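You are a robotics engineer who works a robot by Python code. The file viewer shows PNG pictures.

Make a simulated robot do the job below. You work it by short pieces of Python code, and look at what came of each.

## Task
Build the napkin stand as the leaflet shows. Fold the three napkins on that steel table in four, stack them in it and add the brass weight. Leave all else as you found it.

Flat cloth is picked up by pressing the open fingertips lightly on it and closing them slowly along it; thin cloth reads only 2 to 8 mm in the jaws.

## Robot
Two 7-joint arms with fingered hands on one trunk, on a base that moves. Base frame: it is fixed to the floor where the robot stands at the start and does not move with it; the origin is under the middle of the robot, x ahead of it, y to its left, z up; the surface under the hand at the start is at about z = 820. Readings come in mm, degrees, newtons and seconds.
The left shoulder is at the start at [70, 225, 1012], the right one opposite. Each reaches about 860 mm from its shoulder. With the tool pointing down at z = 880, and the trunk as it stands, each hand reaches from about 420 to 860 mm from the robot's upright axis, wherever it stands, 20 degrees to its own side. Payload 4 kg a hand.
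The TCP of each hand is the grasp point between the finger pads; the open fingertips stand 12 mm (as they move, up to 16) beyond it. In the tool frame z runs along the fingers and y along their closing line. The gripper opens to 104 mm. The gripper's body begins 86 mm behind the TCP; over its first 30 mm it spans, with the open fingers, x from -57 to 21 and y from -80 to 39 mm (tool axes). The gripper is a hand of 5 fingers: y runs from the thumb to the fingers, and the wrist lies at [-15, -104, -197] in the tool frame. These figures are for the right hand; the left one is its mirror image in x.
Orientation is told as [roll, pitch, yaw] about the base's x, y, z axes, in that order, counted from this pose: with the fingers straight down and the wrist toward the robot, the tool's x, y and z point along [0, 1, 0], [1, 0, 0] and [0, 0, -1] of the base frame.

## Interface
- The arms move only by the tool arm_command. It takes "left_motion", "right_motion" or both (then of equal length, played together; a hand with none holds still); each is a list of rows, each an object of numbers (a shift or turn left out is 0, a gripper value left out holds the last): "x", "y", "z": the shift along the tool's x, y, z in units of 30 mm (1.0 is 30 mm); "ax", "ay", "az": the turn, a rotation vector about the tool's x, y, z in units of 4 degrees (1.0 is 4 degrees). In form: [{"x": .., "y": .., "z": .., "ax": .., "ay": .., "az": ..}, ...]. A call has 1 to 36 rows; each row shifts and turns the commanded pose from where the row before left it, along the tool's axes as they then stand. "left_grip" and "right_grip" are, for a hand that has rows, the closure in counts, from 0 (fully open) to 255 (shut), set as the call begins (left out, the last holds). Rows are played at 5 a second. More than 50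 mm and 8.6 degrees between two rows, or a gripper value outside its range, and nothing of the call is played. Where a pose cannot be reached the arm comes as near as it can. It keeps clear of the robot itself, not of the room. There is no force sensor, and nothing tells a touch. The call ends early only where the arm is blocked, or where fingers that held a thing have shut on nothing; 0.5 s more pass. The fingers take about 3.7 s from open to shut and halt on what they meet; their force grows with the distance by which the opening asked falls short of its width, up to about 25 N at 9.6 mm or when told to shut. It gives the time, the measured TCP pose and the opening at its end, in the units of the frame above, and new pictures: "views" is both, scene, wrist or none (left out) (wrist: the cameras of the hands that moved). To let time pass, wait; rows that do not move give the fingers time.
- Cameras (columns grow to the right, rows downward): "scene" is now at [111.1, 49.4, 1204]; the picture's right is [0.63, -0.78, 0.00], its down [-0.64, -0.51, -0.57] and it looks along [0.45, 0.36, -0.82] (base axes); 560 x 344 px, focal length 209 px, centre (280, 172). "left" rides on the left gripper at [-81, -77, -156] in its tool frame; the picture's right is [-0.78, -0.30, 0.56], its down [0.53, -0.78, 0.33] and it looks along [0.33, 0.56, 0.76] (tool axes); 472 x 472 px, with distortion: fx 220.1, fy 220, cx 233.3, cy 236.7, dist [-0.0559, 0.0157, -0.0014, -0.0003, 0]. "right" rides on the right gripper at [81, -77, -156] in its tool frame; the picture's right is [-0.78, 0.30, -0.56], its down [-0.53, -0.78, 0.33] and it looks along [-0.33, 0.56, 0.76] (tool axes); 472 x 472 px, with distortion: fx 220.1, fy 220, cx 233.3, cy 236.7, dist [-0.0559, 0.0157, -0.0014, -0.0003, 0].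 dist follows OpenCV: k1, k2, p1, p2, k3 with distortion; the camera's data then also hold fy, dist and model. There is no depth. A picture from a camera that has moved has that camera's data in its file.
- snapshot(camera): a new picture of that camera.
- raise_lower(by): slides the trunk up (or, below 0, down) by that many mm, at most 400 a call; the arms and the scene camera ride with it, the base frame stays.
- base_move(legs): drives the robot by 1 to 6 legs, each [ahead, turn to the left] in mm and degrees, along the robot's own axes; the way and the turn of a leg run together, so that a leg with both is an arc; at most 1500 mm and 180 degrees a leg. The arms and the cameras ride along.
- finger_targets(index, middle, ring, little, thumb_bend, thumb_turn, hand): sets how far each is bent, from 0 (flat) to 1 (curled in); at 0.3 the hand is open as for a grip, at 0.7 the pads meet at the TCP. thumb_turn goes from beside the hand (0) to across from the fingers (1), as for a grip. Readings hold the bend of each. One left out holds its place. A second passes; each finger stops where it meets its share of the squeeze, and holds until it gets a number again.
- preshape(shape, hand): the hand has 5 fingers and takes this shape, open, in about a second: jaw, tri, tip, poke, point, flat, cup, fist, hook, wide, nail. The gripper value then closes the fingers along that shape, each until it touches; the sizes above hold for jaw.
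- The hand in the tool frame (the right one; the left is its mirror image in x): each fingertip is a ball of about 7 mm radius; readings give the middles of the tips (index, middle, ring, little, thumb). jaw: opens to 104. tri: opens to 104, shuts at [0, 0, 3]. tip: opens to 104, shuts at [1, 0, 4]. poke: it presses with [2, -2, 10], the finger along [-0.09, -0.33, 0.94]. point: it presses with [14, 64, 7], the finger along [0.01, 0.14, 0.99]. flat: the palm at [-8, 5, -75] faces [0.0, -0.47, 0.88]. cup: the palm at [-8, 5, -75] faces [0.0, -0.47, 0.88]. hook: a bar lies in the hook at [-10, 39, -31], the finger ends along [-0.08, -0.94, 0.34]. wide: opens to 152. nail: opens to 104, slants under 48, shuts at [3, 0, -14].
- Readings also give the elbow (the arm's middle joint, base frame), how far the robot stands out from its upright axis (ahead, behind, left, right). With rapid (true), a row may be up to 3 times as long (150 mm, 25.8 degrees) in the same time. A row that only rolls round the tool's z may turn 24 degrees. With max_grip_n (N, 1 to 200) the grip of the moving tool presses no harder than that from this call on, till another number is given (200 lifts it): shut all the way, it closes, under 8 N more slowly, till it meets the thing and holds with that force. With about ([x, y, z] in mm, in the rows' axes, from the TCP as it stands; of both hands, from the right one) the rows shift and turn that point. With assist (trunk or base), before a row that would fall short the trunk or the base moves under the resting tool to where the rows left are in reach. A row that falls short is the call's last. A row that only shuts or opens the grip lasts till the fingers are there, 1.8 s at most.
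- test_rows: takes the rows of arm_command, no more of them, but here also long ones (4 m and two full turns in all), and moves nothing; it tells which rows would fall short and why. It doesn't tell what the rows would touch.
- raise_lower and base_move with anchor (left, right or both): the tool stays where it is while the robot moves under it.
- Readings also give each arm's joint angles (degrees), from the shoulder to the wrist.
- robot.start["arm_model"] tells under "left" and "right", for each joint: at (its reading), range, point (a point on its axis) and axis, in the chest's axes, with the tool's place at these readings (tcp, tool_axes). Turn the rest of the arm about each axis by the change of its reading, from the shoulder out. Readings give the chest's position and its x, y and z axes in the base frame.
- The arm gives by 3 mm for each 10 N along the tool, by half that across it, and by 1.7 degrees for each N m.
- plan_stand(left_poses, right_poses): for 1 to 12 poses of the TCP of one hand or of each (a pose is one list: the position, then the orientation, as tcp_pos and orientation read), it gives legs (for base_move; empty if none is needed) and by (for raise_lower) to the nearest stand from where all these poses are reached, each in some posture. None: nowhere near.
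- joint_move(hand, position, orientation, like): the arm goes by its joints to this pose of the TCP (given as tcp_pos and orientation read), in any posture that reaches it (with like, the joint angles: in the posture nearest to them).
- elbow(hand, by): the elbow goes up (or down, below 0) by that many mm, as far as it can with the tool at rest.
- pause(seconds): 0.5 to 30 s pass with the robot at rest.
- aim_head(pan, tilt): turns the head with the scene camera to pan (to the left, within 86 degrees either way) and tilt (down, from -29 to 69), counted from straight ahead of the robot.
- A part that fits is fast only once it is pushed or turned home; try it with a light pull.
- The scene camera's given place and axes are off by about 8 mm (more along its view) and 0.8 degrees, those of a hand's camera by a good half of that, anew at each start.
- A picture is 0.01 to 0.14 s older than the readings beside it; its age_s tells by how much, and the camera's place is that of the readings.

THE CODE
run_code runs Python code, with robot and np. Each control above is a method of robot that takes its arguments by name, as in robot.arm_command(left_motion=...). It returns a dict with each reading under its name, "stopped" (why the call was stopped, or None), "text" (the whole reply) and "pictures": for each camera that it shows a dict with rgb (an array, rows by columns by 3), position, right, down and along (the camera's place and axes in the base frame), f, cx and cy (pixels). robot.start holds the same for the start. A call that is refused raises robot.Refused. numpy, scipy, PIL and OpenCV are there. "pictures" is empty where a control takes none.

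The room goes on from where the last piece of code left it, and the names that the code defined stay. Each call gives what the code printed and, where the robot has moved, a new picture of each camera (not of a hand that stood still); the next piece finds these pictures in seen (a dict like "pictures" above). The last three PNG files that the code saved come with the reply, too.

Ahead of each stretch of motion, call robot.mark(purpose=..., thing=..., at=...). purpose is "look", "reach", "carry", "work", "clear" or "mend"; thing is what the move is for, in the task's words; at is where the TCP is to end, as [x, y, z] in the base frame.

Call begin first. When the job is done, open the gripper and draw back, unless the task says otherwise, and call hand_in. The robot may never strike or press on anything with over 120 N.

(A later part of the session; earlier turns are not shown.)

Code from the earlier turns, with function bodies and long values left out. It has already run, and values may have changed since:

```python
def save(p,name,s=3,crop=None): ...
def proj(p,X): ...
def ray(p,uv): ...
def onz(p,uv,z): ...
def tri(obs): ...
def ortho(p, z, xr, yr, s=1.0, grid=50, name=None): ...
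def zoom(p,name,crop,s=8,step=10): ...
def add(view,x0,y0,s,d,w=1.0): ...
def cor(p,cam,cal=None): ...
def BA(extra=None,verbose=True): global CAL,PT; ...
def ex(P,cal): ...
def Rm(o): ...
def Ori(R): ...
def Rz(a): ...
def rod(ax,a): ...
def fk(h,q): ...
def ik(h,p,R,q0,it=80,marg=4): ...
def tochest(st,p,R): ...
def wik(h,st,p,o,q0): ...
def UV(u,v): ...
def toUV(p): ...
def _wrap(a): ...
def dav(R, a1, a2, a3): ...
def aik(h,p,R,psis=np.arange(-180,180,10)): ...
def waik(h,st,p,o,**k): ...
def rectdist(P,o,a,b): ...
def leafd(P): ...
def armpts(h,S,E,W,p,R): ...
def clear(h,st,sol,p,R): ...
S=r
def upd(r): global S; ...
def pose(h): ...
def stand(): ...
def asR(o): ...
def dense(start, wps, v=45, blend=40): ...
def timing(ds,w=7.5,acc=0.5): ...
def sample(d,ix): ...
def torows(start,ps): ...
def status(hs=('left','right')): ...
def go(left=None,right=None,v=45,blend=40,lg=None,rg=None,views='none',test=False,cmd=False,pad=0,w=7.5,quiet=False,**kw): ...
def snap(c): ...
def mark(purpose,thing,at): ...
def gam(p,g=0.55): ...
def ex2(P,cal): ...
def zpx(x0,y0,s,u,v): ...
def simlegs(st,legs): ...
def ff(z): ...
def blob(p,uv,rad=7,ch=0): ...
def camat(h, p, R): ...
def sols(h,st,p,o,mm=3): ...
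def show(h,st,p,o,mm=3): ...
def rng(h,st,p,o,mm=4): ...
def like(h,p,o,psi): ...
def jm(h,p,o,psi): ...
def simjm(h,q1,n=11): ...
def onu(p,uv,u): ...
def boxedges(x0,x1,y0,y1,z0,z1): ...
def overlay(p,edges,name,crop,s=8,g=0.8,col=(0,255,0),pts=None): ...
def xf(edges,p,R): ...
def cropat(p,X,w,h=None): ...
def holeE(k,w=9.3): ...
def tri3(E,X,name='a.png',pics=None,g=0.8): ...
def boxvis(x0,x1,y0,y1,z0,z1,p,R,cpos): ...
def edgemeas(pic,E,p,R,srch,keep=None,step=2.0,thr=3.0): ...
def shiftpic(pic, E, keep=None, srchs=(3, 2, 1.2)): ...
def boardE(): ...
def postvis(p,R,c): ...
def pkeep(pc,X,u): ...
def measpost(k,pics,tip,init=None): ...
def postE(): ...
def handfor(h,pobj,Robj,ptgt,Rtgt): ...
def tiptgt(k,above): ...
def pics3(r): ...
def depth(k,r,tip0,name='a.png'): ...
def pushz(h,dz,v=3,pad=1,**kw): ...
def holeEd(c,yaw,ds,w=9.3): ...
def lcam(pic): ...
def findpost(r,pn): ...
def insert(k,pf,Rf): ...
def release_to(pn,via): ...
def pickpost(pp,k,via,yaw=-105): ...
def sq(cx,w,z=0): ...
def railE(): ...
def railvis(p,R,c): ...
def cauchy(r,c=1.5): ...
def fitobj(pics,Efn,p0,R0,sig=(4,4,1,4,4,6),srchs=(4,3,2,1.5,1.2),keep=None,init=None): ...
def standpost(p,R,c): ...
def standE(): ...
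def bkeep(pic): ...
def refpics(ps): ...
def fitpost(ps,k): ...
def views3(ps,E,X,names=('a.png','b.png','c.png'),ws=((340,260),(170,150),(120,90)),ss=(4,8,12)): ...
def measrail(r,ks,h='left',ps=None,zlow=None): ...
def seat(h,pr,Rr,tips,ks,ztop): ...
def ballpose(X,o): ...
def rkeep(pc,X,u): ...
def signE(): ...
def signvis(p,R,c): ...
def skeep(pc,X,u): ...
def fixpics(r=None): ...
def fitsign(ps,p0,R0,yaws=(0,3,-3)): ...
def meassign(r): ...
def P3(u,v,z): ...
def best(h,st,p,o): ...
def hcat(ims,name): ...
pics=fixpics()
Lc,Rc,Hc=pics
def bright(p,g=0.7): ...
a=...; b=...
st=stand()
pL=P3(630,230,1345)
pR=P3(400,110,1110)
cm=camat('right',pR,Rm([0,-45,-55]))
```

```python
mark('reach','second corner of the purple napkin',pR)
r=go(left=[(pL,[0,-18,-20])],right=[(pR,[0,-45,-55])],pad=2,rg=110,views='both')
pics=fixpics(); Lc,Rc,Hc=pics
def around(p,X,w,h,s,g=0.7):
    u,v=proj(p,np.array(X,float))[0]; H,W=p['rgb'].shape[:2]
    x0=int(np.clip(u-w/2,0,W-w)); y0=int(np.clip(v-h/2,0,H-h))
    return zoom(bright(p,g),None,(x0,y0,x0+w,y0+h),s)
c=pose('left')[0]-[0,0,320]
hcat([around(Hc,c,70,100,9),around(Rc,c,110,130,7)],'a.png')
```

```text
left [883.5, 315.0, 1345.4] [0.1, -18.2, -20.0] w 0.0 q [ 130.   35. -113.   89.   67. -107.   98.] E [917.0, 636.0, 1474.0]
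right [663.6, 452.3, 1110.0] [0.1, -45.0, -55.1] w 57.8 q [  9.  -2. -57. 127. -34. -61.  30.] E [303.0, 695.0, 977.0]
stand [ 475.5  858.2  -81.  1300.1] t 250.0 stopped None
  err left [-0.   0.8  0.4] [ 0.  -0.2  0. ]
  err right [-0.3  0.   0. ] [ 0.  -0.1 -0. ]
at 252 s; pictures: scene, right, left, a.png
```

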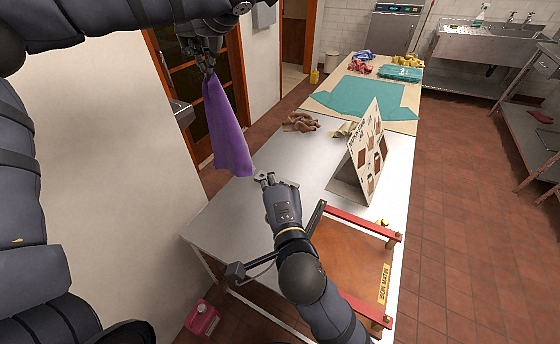

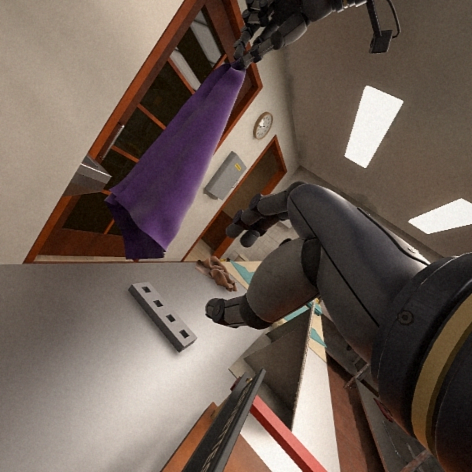

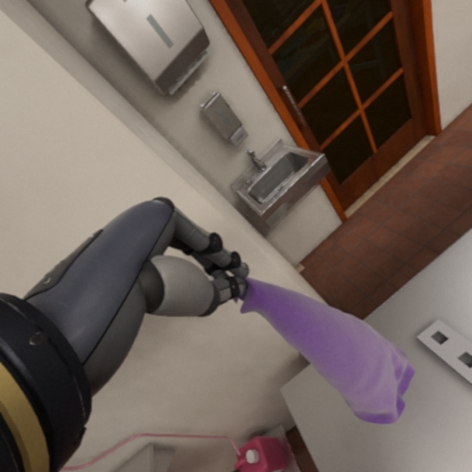

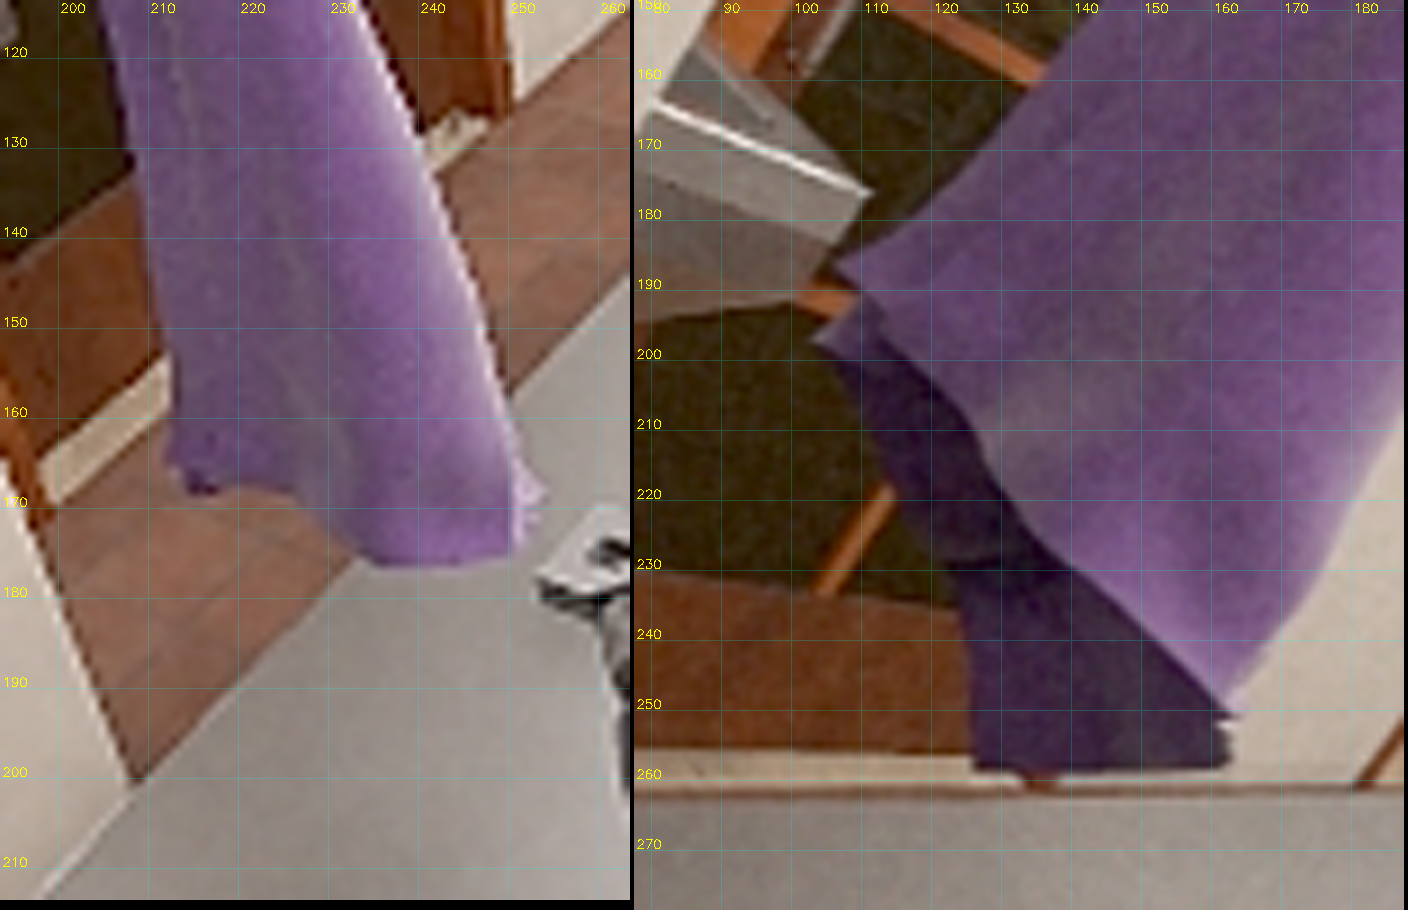

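```python
for a,b in [((212,165),(106,186.5)),((214.5,168.5),(103,197)),((212,165),(103,197)),((214.5,168.5),(106,186.5)),((226,168),(124,207)),((234,176),(135,226)),((250,175),(162,250))]:
    X,e=tri([(Hc,a),(Rc,b)]); print(a,b,X.round(),toUV(X[:2]).round(),e,round(np.linalg.norm(X-pose('left')[0])))
print(Hc['position'],Rc['position'])
save(bright(Rc),'a.png',4,crop=(90,40,270,270))
zoom(bright(Lc,0.9),'b.png',(230,260,430,440),5)
```

```text
(212, 165) (106, 186.5) [ 921.  358. 1046.] [664. 183.] [array([-0.69,  0.19]), array([1.38, 0.8 ])] 305
(214.5, 168.5) (103, 197) [ 918.  355. 1028.] [661. 187.] [array([-0.66,  0.18]), array([1.33, 0.75])] 322
(212, 165) (103, 197) [ 944.  333. 1017.] [689. 206.] [array([ 0.05, -0.01]), array([-0.09, -0.05])] 334
(214.5, 168.5) (106, 186.5) [ 898.  377. 1054.] [639. 166.] [array([-1.37,  0.4 ]), array([2.86, 1.61])] 298
(226, 168) (124, 207) [ 878.  346. 1037.] [622. 199.] [array([-1.08,  0.19]), array([1.98, 1.28])] 310
(234, 176) (135, 226) [ 833.  363. 1034.] [576. 186.] [array([ 0.13, -0.01]), array([-0.22, -0.17])] 319
(250, 175) (162, 250) [ 793.  328. 1021.] [538. 223.] [array([0.64, 0.08]), array([-0.93, -0.94])] 337
[ 514.74  736.36 1519.07] [ 631.21  634.77 1157.33]
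at 252 s; pictures: a.png, b.png
```

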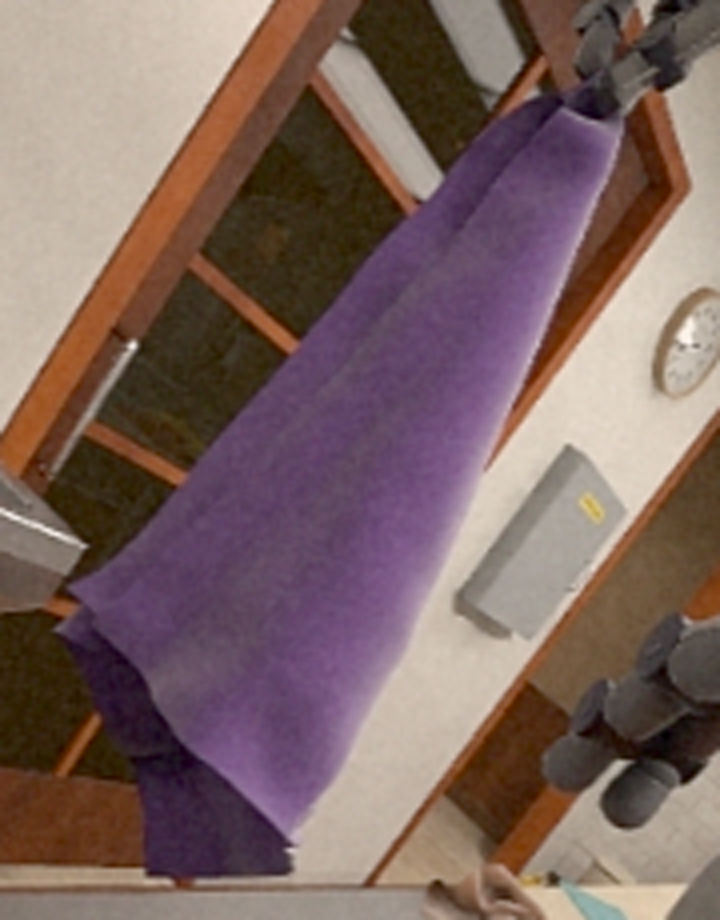

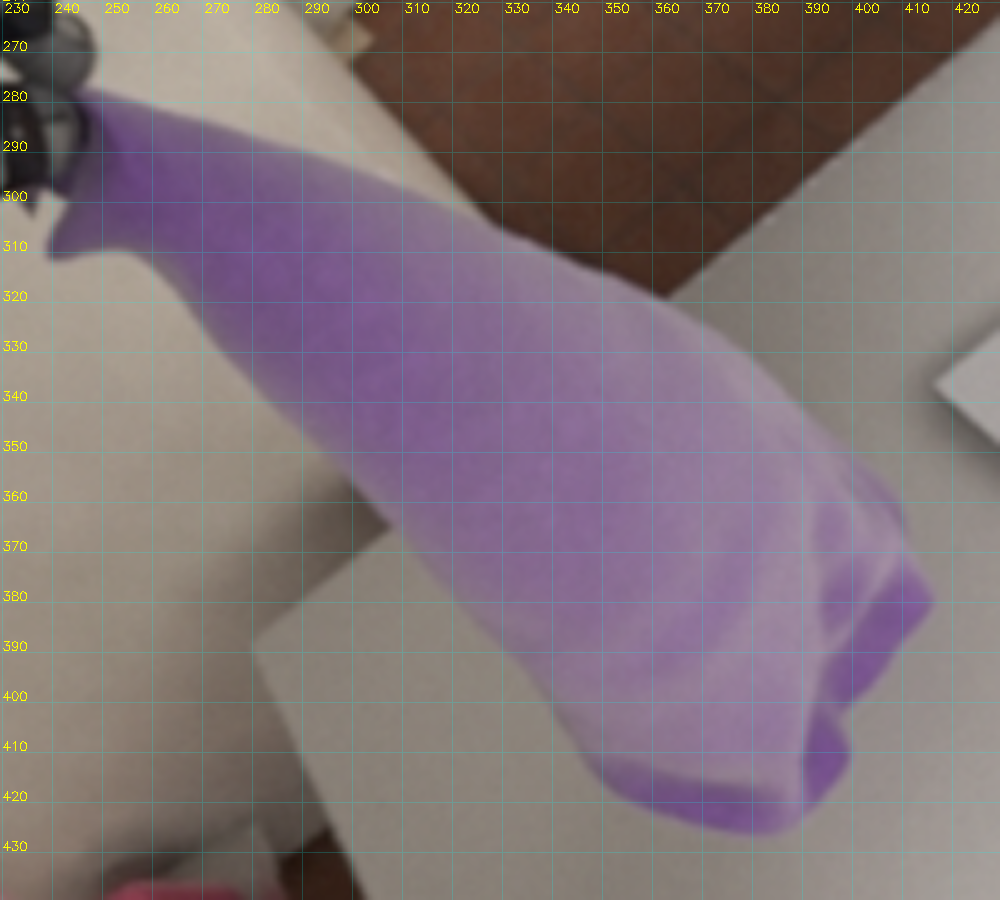

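```python
def Rh(a,dn=0,hand='right'):
    a=np.radians(a); dn=np.radians(dn)
    z=np.array([np.cos(a)*np.cos(dn),np.sin(a)*np.cos(dn),-np.sin(dn)])
    y=np.array([np.sin(a),-np.cos(a),0.])*(1 if hand=='right' else -1)
    return np.stack([np.cross(y,z),y,z],1)
print(Rh(0).round(2))
st=stand()
for u,v,z in ((500,100,1400),(520,130,1400),(480,60,1400)):
    for yw in (-185,-200,-215): print((u,v,z,yw),best('left',st,P3(u,v,z),[0,-18,yw]))
for a in (0,20,40):
    for dn in (0,15): show('right',st,P3(440,130,1085),Rh(a,dn))
```

```text
. -22.  99.] mg 28 E [260. 699. 974.] clr (267, 146, 408)
    20 [ 13.  10. -52. 110. -16. -23. 121.] mg 33 E [236. 663. 983.] clr (267, 121, 408)
    30 [ 20.  14. -59. 110. -27. -26. 140.] mg 32 E [217. 627. 998.] clr (267, 117, 408)
    40 [ 27.  18. -67. 110. -35. -31. 155.] mg 17 E [ 204.  591. 1019.] clr (267, 152, 408)
    50 [ 35.  21. -76. 110. -40. -36. 167.] mg 5 E [ 196.  556. 1044.] clr (267, 173, 408)
    80 [  60.   21. -103.  110.  -43.  -53. -166.] mg 6 E [ 209.  470. 1140.] clr (267, 203, 408)
    90 [  68.   18. -112.  110.  -42.  -59. -159.] mg 13 E [ 225.  450. 1176.] clr (267, 203, 408)
    100 [  76.   15. -120.  110.  -40.  -64. -152.] mg 20 E [ 246.  436. 1211.] clr (267, 203, 408)
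    110 [  83.   10. -128.  110.  -38.  -70. -144.] mg 19 E [ 272.  428. 1246.] clr (267, 203, 408)
    120 [  89.    5. -135.  110.  -34.  -75. -137.] mg 12 E [ 301.  426. 1278.] clr (267, 203, 408)
    130 [  94.   -1. -141.  110.  -31.  -79. -130.] mg 6 E [ 333.  431. 1307.] clr (267, 203, 408)
right st [ 476.  858.  -81. 1300.] p [ 702.  429. 1085.] d 374
    -20 [ -5. -18. -29. 116.  13. -47.  52.] mg 5 E [370. 778. 988.] clr (266, 219, 411)
    -10 [ -0. -10. -34. 116.  10. -45.  63.] mg 13 E [337. 749. 978.] clr (266, 193, 411)
    0 [  5.  -4. -39. 116.   6. -44.  76.] mg 19 E [305. 717. 974.] clr (266, 192, 411)
    10 [ 10.   2. -44. 116.   2. -44.  88.] mg 25 E [276. 682. 978.] clr (266, 147, 411)
    20 [ 16.   8. -51. 116.  -3. -44. 101.] mg 28 E [251. 646. 988.] clr (266, 107, 411)
    30 [ 23.  13. -57. 116.  -7. -44. 113.] mg 28 E [ 230.  609. 1005.] clr (266, 124, 411)
    40 [ 31.  17. -65. 116. -10. -46. 126.] mg 28 E [ 214.  574. 1028.] clr (266, 147, 411)
    50 [ 39.  20. -73. 116. -14. -47. 137.] mg 28 E [ 204.  540. 1056.] clr (266, 191, 411)
    60 [ 47.  21. -82. 116. -16. -50. 149.] mg 23 E [ 200.  508. 1088.] clr (266, 219, 411)
    70 [ 56.  22. -91. 116. -18. -52. 159.] mg 13 E [ 202.  481. 1124.] clr (266, 230, 411)
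    110 [  89.   12. -124.  116.  -19.  -64. -162.] mg 10 E [ 265.  424. 1281.] clr (266, 230, 411)
    120 [  95.    7. -131.  116.  -18.  -66. -153.] mg 16 E [ 292.  425. 1317.] clr (266, 230, 411)
    130 [ 101.    1. -137.  116.  -16.  -69. -144.] mg 10 E [ 323.  432. 1350.] clr (266, 230, 411)
    140 [ 106.   -5. -142.  116.  -15.  -71. -135.] mg 5 E [ 355.  446. 1378.] clr (266, 230, 411)
right st [ 476.  858.  -81. 1300.] p [ 702.  429. 1085.] d 432
    -20 [  2. -18. -15. 102.  59. -56.  23.] mg 5 E [375. 740. 989.] clr (256, 154, 395)
    -10 [  5. -11. -21. 102.  62. -49.  28.] mg 12 E [339. 721. 980.] clr (256, 149, 395)
    0 [  8.  -4. -27. 102.  64. -42.  33.] mg 19 E [305. 698. 977.] clr (256, 132, 395)
    10 [ 11.   3. -34. 102.  66. -34.  38.] mg 26 E [273. 672. 980.] clr (256, 118, 395)
    20 [ 16.   9. -41. 102.  66. -27.  45.] mg 32 E [245. 644. 989.] clr (256, 108, 395)
    30 [ 21.  14. -48. 102.  64. -20.  53.] mg 37 E [ 220.  614. 1004.] clr (256, 123, 395)
    40 [ 28.  19. -57. 102.  56. -13.  68.] mg 42 E [ 200.  584. 1024.] clr (256, 156, 395)
    50 [ 35.  22. -66. 102.  27.  -7. 103.] mg 42 E [ 186.  554. 1048.] clr (256, 177, 395)
    70 [  51.   26.  -85.  102.  -58.  -13. -158.] mg 14 E [ 175.  500. 1109.] clr (256, 203, 395)
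    80 [  59.   26.  -96.  102.  -65.  -21. -145.] mg 27 E [ 179.  476. 1142.] clr (256, 203, 395)
    90 [  67.   25. -106.  102.  -66.  -28. -137.] mg 35 E [ 190.  456. 1177.] clr (256, 203, 395)
    100 [  75.   22. -115.  102.  -66.  -35. -131.] mg 32 E [ 205.  441. 1212.] clr (256, 203, 395)
    110 [  82.   18. -124.  102.  -64.  -42. -125.] mg 23 E [ 227.  430. 1246.] clr (256, 203, 395)
    120 [  88.   14. -132.  102.  -61.  -50. -120.] mg 15 E [ 252.  424. 1277.] clr (256, 203, 395)
    130 [  94.    8. -140.  102.  -58.  -57. -115.] mg 7 E [ 282.  424. 1306.] clr (256, 203, 395)
right st [ 476.  858.  -81. 1300.] p [ 702.  429. 1085.] d 408
    -10 [  7. -13. -22. 108.  42. -60.  36.] mg 10 E [353. 707. 985.] clr (254, 152, 397)
    0 [ 11.  -6. -27. 108.  44. -54.  43.] mg 17 E [317. 683. 982.] clr (254, 150, 397)
    10 [ 15.   1. -33. 108.  45. -48.  51.] mg 24 E [284. 656. 985.] clr (254, 130, 397)
    20 [ 19.   7. -40. 108.  44. -43.  59.] mg 30 E [254. 627. 995.] clr (254, 114, 397)
    30 [ 25.  13. -47. 108.  43. -37.  68.] mg 36 E [ 227.  597. 1011.] clr (254, 130, 397)
    40 [ 31.  18. -55. 108.  39. -31.  80.] mg 36 E [ 205.  567. 1034.] clr (254, 172, 397)
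    50 [ 38.  22. -64. 108.  32. -26.  94.] mg 36 E [ 189.  538. 1061.] clr (254, 195, 397)
    60 [ 46.  25. -73. 108.  21. -23. 112.] mg 36 E [ 179.  511. 1093.] clr (254, 222, 397)
    70 [ 55.  27. -83. 108.   6. -21. 134.] mg 36 E [ 174.  486. 1128.] clr (254, 230, 397)
    80 [ 64.  27. -93. 108. -10. -21. 157.] mg 15 E [ 176.  465. 1165.] clr (254, 230, 397)
    100 [  81.   23. -113.  108.  -34.  -28. -165.] mg 7 E [ 199.  435. 1243.] clr (254, 230, 397)
    110 [  88.   20. -122.  108.  -40.  -33. -151.] mg 21 E [ 219.  427. 1280.] clr (254, 230, 397)
    120 [  95.   15. -130.  108.  -43.  -38. -141.] mg 17 E [ 243.  424. 1315.] clr (254, 230, 397)
    130 [ 101.   10. -137.  108.  -45.  -44. -131.] mg 10 E [ 273.  427. 1347.] clr (254, 230, 397)
right st [ 476.  858.  -81. 1300.] p [ 702.  429. 1085.] d 489
    -10 [ 16. -14. -13.  88.  75. -71.  18.] mg 9 E [362. 659. 999.] clr (221, 135, 377)
    0 [ 18.  -7. -20.  88.  81. -64.  19.] mg 16 E [330. 642. 996.] clr (221, 115, 377)
    10 [ 21.  -1. -28.  88.  88. -57.  20.] mg 22 E [300. 623. 999.] clr (221, 118, 377)
    20 [ 25.   5. -35.  88.  95. -50.  20.] mg 28 E [ 272.  601. 1007.] clr (221, 126, 377)
    30 [ 29.  10. -43.  88. 103. -43.  19.] mg 33 E [ 248.  578. 1021.] clr (221, 140, 377)
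    40 [ 34.  14. -52.  88. 113. -36.  15.] mg 37 E [ 227.  555. 1039.] clr (221, 158, 377)
    50 [ 40.  18. -61.  88. 125. -29.   9.] mg 39 E [ 211.  531. 1061.] clr (221, 180, 377)
    60 [ 46.  21. -70.  88. 142. -24.  -2.] mg 22 E [ 201.  509. 1088.] clr (221, 203, 377)
    90 [  68.   23. -101.   88. -147.  -23.  -57.] mg 17 E [ 202.  453. 1179.] clr (221, 203, 377)
    100 [  75.   21. -111.   88. -129.  -28.  -69.] mg 35 E [ 213.  440. 1211.] clr (221, 203, 377)
    110 [  81.   18. -120.   88. -115.  -34.  -76.] mg 27 E [ 229.  431. 1241.] clr (221, 203, 377)
    120 [  87.   14. -129.   88. -105.  -41.  -80.] mg 18 E [ 250.  425. 1270.] clr (221, 203, 377)
    130 [  92.    9. -138.   88.  -97.  -48.  -82.] mg 9 E [ 275.  424. 1296.] clr (221, 203, 377)
right st [ 476.  858.  -81. 1300.] p [ 702.  429. 1085.] d 467
    -10 [ 19. -15. -14.  94.  60. -77.  21.] mg 8 E [ 372.  649. 1006.] clr (229, 148, 379)
    0 [ 21.  -8. -20.  94.  65. -71.  24.] mg 15 E [ 338.  630. 1003.] clr (229, 122, 379)
    10 [ 24.  -2. -27.  94.  71. -64.  27.] mg 21 E [ 306.  610. 1006.] clr (229, 125, 379)
    20 [ 27.   4. -34.  94.  76. -56.  30.] mg 27 E [ 277.  587. 1015.] clr (229, 134, 379)
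    30 [ 32.  10. -42.  94.  82. -49.  32.] mg 33 E [ 250.  564. 1030.] clr (229, 149, 379)
    40 [ 37.  15. -50.  94.  87. -42.  33.] mg 38 E [ 227.  541. 1050.] clr (229, 169, 379)
    50 [ 43.  19. -59.  94.  94. -34.  33.] mg 42 E [ 210.  518. 1075.] clr (229, 194, 379)
    60 [ 50.  22. -69.  94. 103. -27.  30.] mg 45 E [ 197.  496. 1104.] clr (229, 230, 379)
    70 [ 57.  24. -78.  94. 115. -19.  24.] mg 47 E [ 190.  477. 1136.] clr (229, 230, 379)
    80 [ 65.  25. -89.  94. 137. -13.   9.] mg 27 E [ 189.  459. 1170.] clr (229, 230, 379)
    100 [  80.   23. -109.   94. -141.  -13.  -62.] mg 23 E [ 204.  434. 1241.] clr (229, 230, 379)
    110 [  87.   20. -119.   94. -117.  -19.  -80.] mg 28 E [ 219.  427. 1275.] clr (229, 230, 379)
    120 [  93.   16. -128.   94. -104.  -26.  -87.] mg 19 E [ 240.  424. 1307.] clr (229, 230, 379)
    130 [  99.   11. -136.   94.  -95.  -33.  -89.] mg 11 E [ 265.  425. 1336.] clr (229, 230, 379)
    140 [ 103.    6. -144.   94.  -88.  -41.  -90.] mg 3 E [ 294.  430. 1361.] clr (229, 230, 379)
at 252 s; pictures: none, as the robot has not moved
```

```python
for u,v,z in ((500,100,1400),(480,60,1400)):
    for yw in (-185,-200,-215): print((u,v,z,yw),best('left',st,P3(u,v,z),[0,-18,yw]))
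def brief(h,p,o,ps=(30,60,90)):
    out,d=sols(h,stand(),p,o,3); print(h,'d',round(d),' | '.join('%d q%s Ez%d'%(x[0],x[1].round().astype(int).tolist(),x[3][2]) for x in out if x[0] in ps))
for a in (0,20):
    for dn in (25,40): brief('right',P3(350,130,1130),Rh(a,dn)); brief('right',P3(440,130,1085),Rh(a,dn))
pL=P3(510,110,1400); pR=P3(345,140,1135)
go(left=[(P3(590,190,1375),[0,-18,-105]),(pL,[0,-18,-195])],right=[(P3(370,120,1125),[20,-35,-35]),(pR,Rh(5,28))],test=True)
print(Ori(Rh(5,28)))
```

```text
(500, 100, 1400, -185) d=519 40:93 60:71 80:68
(500, 100, 1400, -200) d=546 70:87
(500, 100, 1400, -215) d=567 NONE
(480, 60, 1400, -185) d=481 40:81 60:58 80:58
(480, 60, 1400, -200) d=507 50:86 70:71
(480, 60, 1400, -215) d=527 NONE
right d 287 30 q[21, 19, -44, 134, 11, -65, 96] Ez1010 | 60 q[46, 34, -69, 134, 7, -60, 127] Ez1108 | 90 q[79, 36, -102, 134, 0, -59, 160] Ez1242
right d 366 30 q[26, 10, -57, 118, -1, -58, 104] Ez1011 | 60 q[50, 19, -80, 118, -3, -59, 135] Ez1099 | 90 q[77, 18, -106, 118, -4, -60, 166] Ez1220
right d 289 30 q[30, 13, -46, 134, 13, -86, 89] Ez1025 | 60 q[54, 27, -68, 134, 19, -78, 116] Ez1128 | 90 q[84, 31, -97, 134, 22, -68, 144] Ez1268
right d 368 30 q[32, 4, -57, 117, 3, -77, 94] Ez1026 | 60 q[55, 14, -78, 117, 11, -74, 121] Ez1119 | 90 q[81, 14, -101, 117, 17, -67, 148] Ez1245
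right d 331 30 q[23, 20, -34, 125, 47, -59, 67] Ez1017 | 60 q[45, 38, -60, 125, 42, -40, 92] Ez1113 | 90 q[78, 43, -97, 125, 16, -25, 138] Ez1244
right d 397 30 q[28, 11, -47, 111, 36, -49, 71] Ez1018 | 60 q[50, 24, -72, 111, 28, -35, 103] Ez1104 | 90 q[76, 25, -101, 111, 3, -28, 151] Ez1221
right d 323 30 q[31, 16, -36, 127, 40, -77, 68] Ez1033 | 60 q[52, 33, -61, 127, 43, -58, 90] Ez1133 | 90 q[84, 39, -95, 127, 37, -40, 118] Ez1269
right d 391 30 q[34, 7, -48, 112, 29, -67, 70] Ez1033 | 60 q[55, 19, -71, 112, 32, -54, 95] Ez1123 | 90 q[81, 22, -99, 112, 27, -41, 126] Ez1245
rows 25 TEST: every row is in reach
left fingertips at the last pose, as now bent (base frame): [[773.0, 455.0, 1397.0], [769.0, 436.0, 1397.0], [791.0, 413.0, 1462.0], [791.0, 401.0, 1466.0], [779.0, 443.0, 1394.0]]
right fingertips at the last pose, as now bent (base frame): [[618.0, 392.0, 1141.0], [610.0, 391.0, 1125.0], [546.0, 429.0, 1139.0], [535.0, 430.0, 1132.0], [606.0, 464.0, 1133.0]]
[ 62.   0. -85.]
at 252 s; pictures: scene
```

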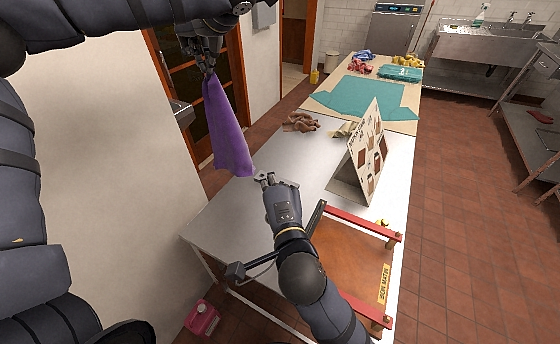

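```python
mark('reach','second corner of the purple napkin',pR)
r=upd(robot.elbow(hand='right',by=130)); status(['right'])
r=go(left=[(P3(590,190,1375),[0,-18,-105]),(pL,[0,-18,-195])],right=[(P3(370,120,1125),[20,-35,-35]),(pR,Rh(5,28))],pad=4,rg=175,views='both')
pics=fixpics(); Lc,Rc,Hc=pics
c=pose('left')[0]-[30,0,330]
hcat([around(Hc,c,80,100,8),around(Rc,c,140,160,5)],'a.png')
```

```text
right [663.7, 452.3, 1109.6] [0.1, -45.0, -55.2] w 57.8 q [ 53.  12. -89. 127. -24. -86.  74.] E [257.0, 488.0, 1105.0]
stand [ 475.6  858.3  -81.  1300.2] t 254.1 stopped None
left [774.4, 443.1, 1400.3] [0.1, -18.2, 165.1] w 0.0 q [ 115.   49.  -84.   69.  156. -107.  -66.] E [973.0, 654.0, 1402.0]
right [606.9, 426.5, 1134.9] [61.9, 0.0, -84.8] w 32.4 q [ 46.  35. -63. 132.  19. -56. 115.] E [123.0, 521.0, 1114.0]
stand [ 475.5  858.2  -81.  1301.1] t 260.0 stopped None
  err left [ 0.9 -0.4  0.3] [-0.   0.2  0.1]
  err right [ 0.2 -0.3 -0.1] [-0.   0.1  0.2]
at 262 s; pictures: scene, right, left, a.png
```

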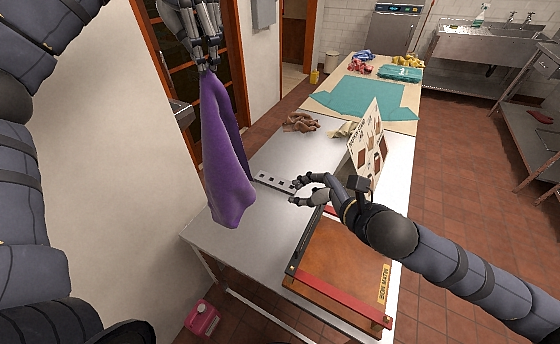

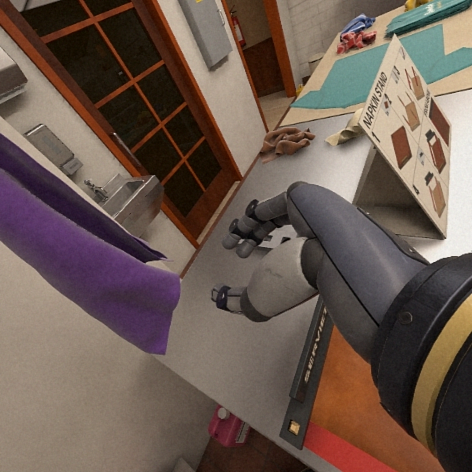

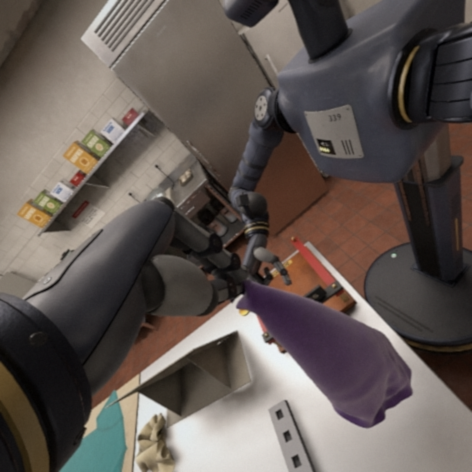

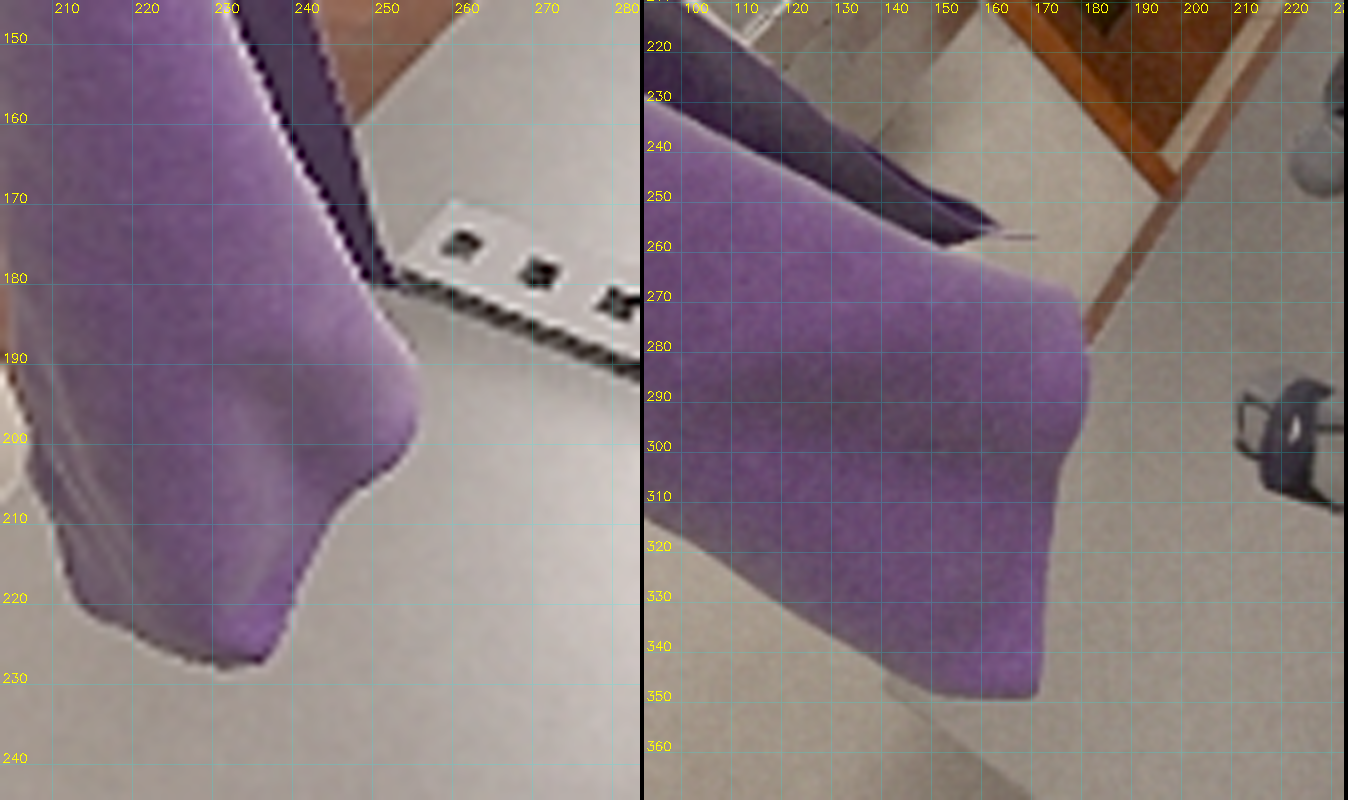

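```python
hcat([zoom(bright(Rc,0.55),None,(90,205,190,285),10)],'a.png')
hcat([zoom(bright(Rc,0.55),None,(0,125,190,360),4,20),zoom(bright(Hc,0.55),None,(190,55,265,235),5)],'b.png')
for a,b in [((253,180),(171,257)),((253,180),(163,255)),((255.5,195),(180,275)),((255,198),(181,285)),((236,227),(171,349))]:
    X,e=tri([(Hc,a),(Rc,b)]); print(a,b,X.round(),toUV(X[:2]).round(),e,round(np.linalg.norm(X-pose('left')[0])))
```

```text
(253, 180) (171, 257) [ 736.  404. 1096.] [476. 153.] [array([-0.02,  0.26]), array([-0.1 , -0.52])] 309
(253, 180) (163, 255) [ 729.  414. 1112.] [468. 143.] [array([ 0.06, -0.56]), array([0.19, 1.17])] 293
(255.5, 195) (180, 275) [ 719.  425. 1075.] [457. 133.] [array([ 0.07, -2.41]), array([1.  , 4.86])] 331
(255, 198) (181, 285) [ 717.  433. 1068.] [454. 124.] [array([-0.05, -1.5 ]), array([0.79, 2.99])] 337
(236, 227) (171, 349) [ 746.  504. 1001.] [478.  52.] [array([-0.03, -0.09]), array([0.08, 0.17])] 405
at 262 s; pictures: a.png, b.png
```

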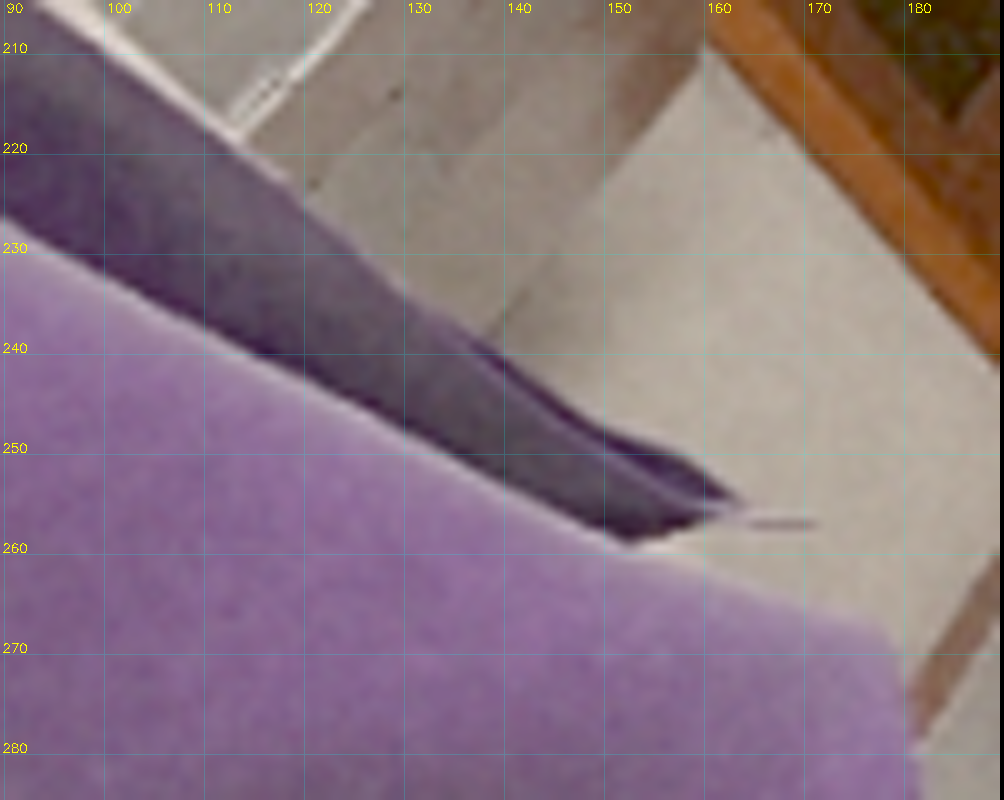

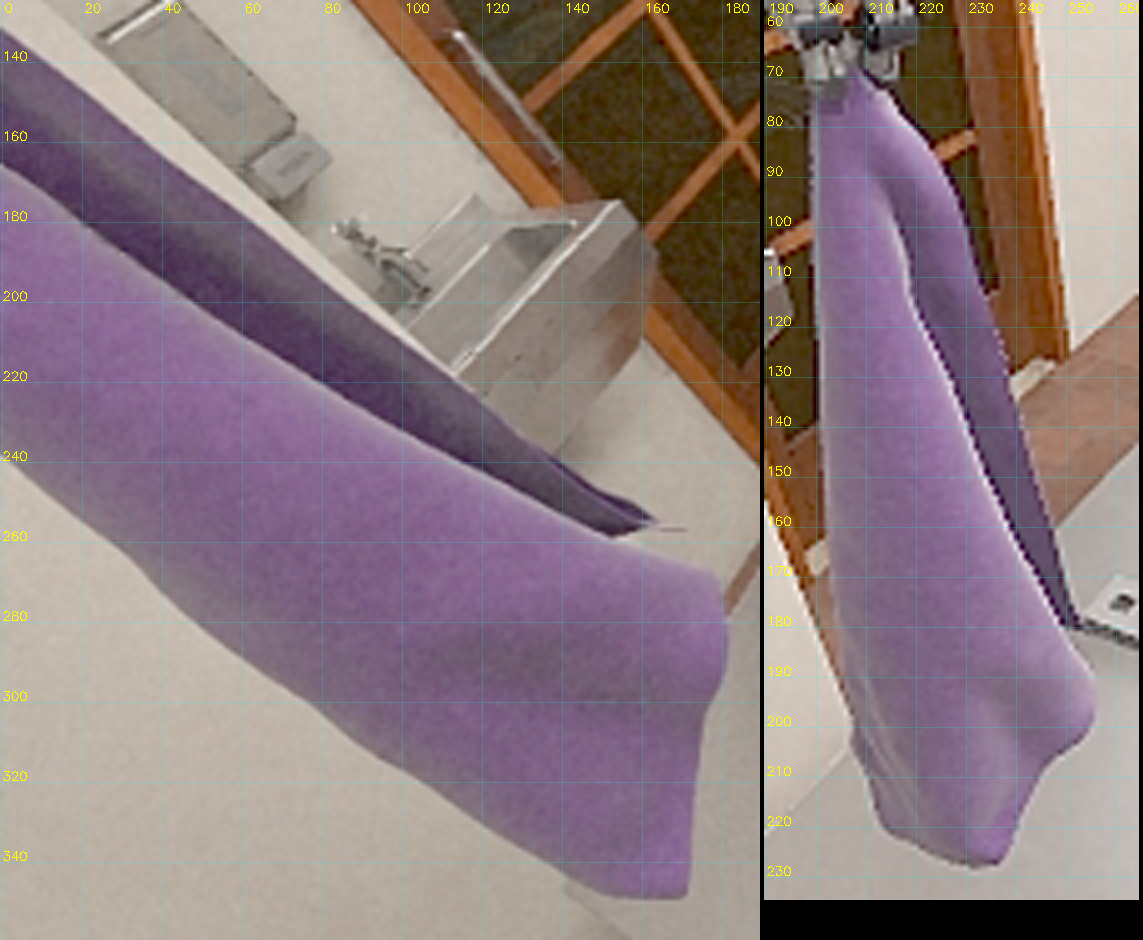

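```python
Rc1,Hc1=Rc,Hc
B=np.array([742,401,1090.]); Rg=Rh(5,12)
mark('reach','second corner of the purple napkin',B)
r=upd(robot.preshape(shape='tip',hand='right')); print(S['right_fingertips'])
p=B-Rg[:,2]*62+[0,-6,0]
r=go(right=[(p,Rg,12)],rg=195,pad=7,views='both',max_grip_n=200); print(S['right_fingertips'])
pics=fixpics(); Lc,Rc,Hc=pics
hcat([around(Hc,B,60,70,10),around(Rc,B,120,120,7)],'a.png')
```

```text
[[1.4, 57.4, 3.5], [-9.2, -3.8, -42.3], [-25.2, -6.8, -54.4], [-36.7, -8.0, -61.9], [1.5, -56.5, 1.6]]
right [681.5, 390.0, 1103.7] [78.1, -0.1, -85.0] w 23.0 q [ 35.  22. -61. 112.   4. -34. 120.] E [186.0, 552.0, 1051.0]
stand [ 475.7  858.2  -81.  1300.7] t 267.2 stopped None
  err right [-0.1  0.3  0.8] [-0.1 -0.1  0. ]
[[-0.6, 19.0, 4.3], [-8.6, -3.8, -47.2], [-25.3, -7.3, -56.0], [-36.0, -8.2, -62.0], [0.1, -20.1, 2.6]]
at 267 s; pictures: scene, right, a.png
```

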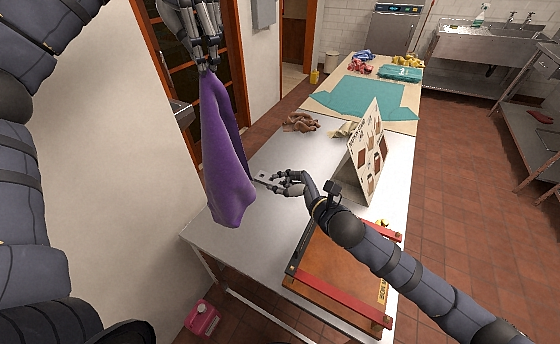

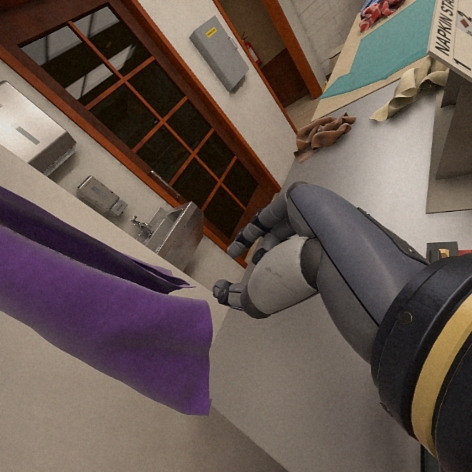

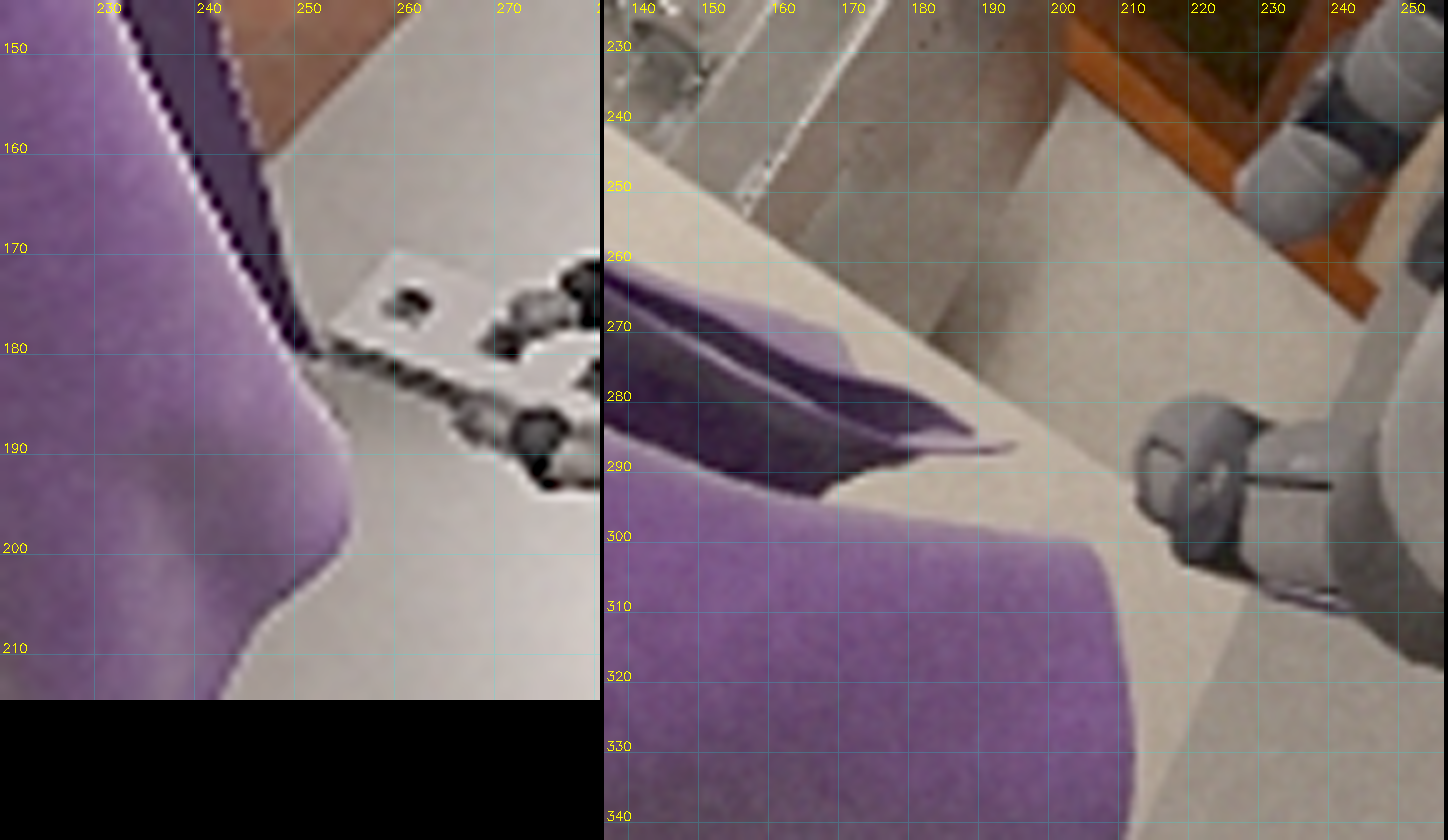

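```python
for obs in ([(Rc1,(171,257)),(Rc,(195.5,286))],[(Rc1,(163.5,255)),(Rc,(189.5,284.5))],[(Hc,(252.5,180)),(Rc1,(171,257)),(Rc,(195.5,286))],[(Hc,(251.5,179.5)),(Rc1,(163.5,255)),(Rc,(189.5,284.5))]):
    X,e=tri(obs); print(X.round(1),e,round(np.linalg.norm(X-pose('left')[0])))
print(Rc['position'],Rc1['position'],Hc['position'])
for uv in [(195.5,286),(189.5,284.5),(178,285),(170,276),(206,301),(167,293.5)]:
    d=ray(Rc,uv)[0]; print(uv,[ (Rc['position']+d*t).round().tolist() for t in (215,235,255,275)])
zoom(bright(Hc,0.8),'a.png',(235,160,285,195),20,5)
zoom(bright(Rc,0.5),'b.png',(0,170,220,330),6,20)
```

```text
[ 734.7  405.5 1095.7] [array([0.03, 0.77]), array([-0.16, -1.02])] 309
[ 765.1  398.7 1085.8] [array([0.02, 0.9 ]), array([-0.17, -1.15])] 318
[ 737.4  404.1 1094.4] [array([-0.03,  0.5 ]), array([-0.24,  0.27]), array([-0.16, -1.68])] 311
[ 738.   407.9 1102.7] [array([-0.16, -0.18]), array([1.83, 1.07]), array([-2.01, -0.81])] 302
[ 541.28  463.28 1210.55] [ 501.84  502.57 1274.51] [ 514.74  736.36 1519.67]
(195.5, 286) [[720.0, 411.0, 1104.0], [737.0, 406.0, 1094.0], [753.0, 401.0, 1084.0], [770.0, 396.0, 1074.0]]
(189.5, 284.5) [[723.0, 412.0, 1108.0], [740.0, 407.0, 1099.0], [757.0, 402.0, 1089.0], [774.0, 397.0, 1080.0]]
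(178, 285) [[729.0, 416.0, 1116.0], [746.0, 412.0, 1107.0], [764.0, 408.0, 1099.0], [781.0, 403.0, 1090.0]]
(170, 276) [[732.0, 412.0, 1126.0], [750.0, 408.0, 1118.0], [768.0, 403.0, 1110.0], [786.0, 398.0, 1102.0]]
(206, 301) [[714.0, 419.0, 1090.0], [730.0, 415.0, 1079.0], [746.0, 411.0, 1068.0], [762.0, 406.0, 1056.0]]
(167, 293.5) [[733.0, 427.0, 1120.0], [751.0, 424.0, 1111.0], [769.0, 421.0, 1103.0], [786.0, 417.0, 1095.0]]
at 267 s; pictures: a.png, b.png
```

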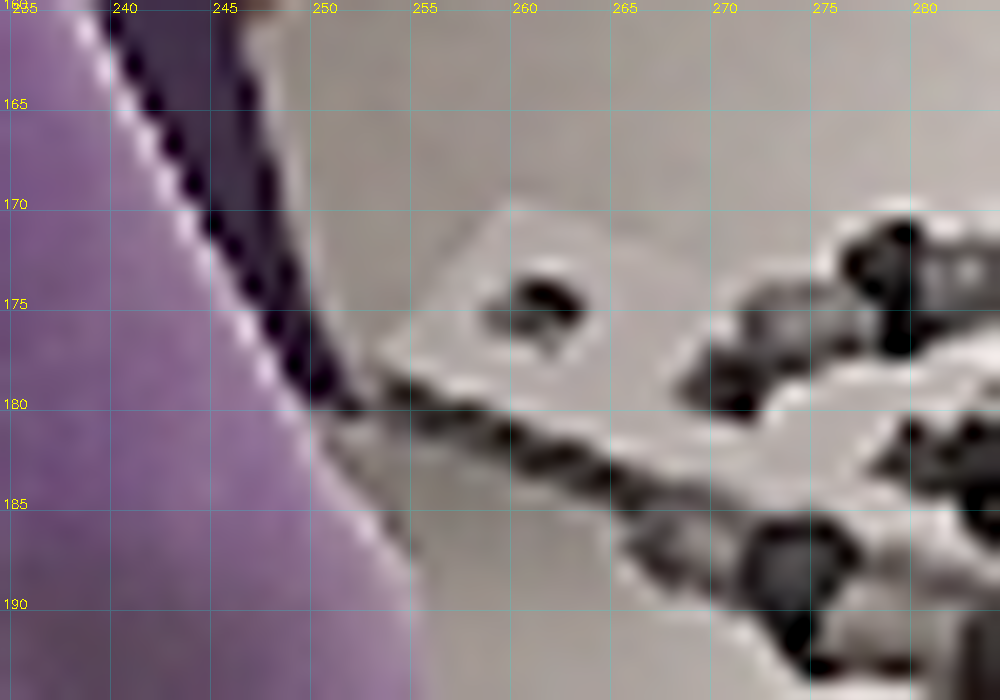

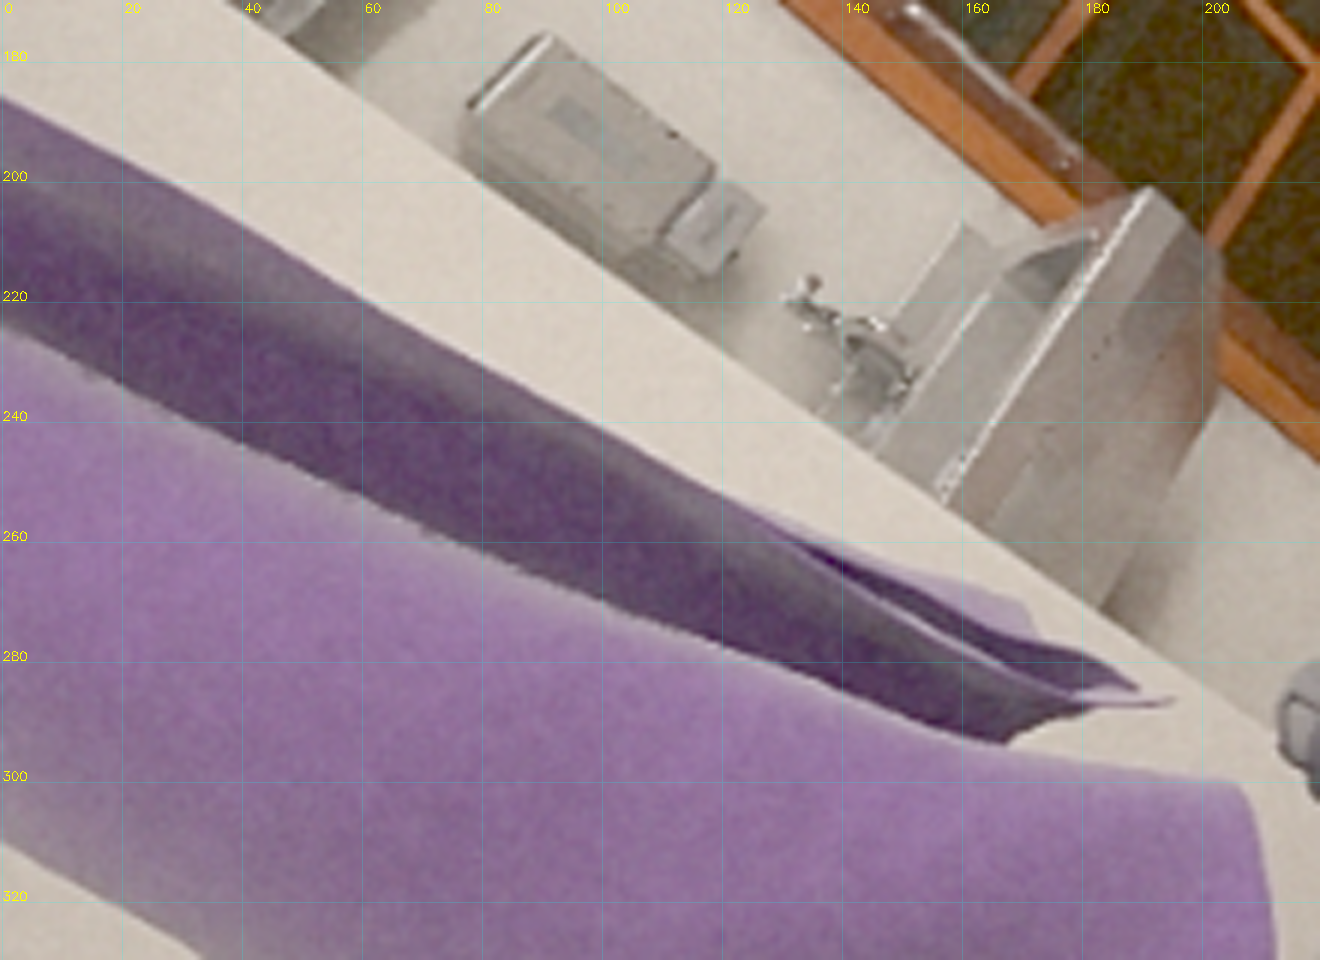

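```python
Rg=Rh(20,10)
r=go(right=[([705,402,1095],Rg,12),([745,405,1094],None,8)],blend=10,rg=210,pad=3,views='both'); print(S['right_fingertips'])
pics=fixpics(); Lc,Rc,Hc=pics
B=np.array([740,405,1095.])
hcat([around(Hc,B,50,60,12),around(Rc,B,110,110,8,0.55)],'a.png')
```

```text
right [745.4, 405.1, 1093.3] [80.0, 0.2, -70.0] w 15.9 q [ 48.  18. -73.  98.  21. -16. 114.] E [221.0, 501.0, 1093.0]
stand [ 475.6  858.3  -81.  1300.7] t 269.7 stopped None
  err right [ 0.4  0.1 -0.7] [0.2 0.1 0. ]
[[0.1, 16.0, 3.9], [-8.6, -3.8, -47.2], [-25.3, -7.3, -56.0], [-37.1, -7.5, -61.8], [-0.3, -17.0, 2.9]]
at 270 s; pictures: scene, right, a.png
```

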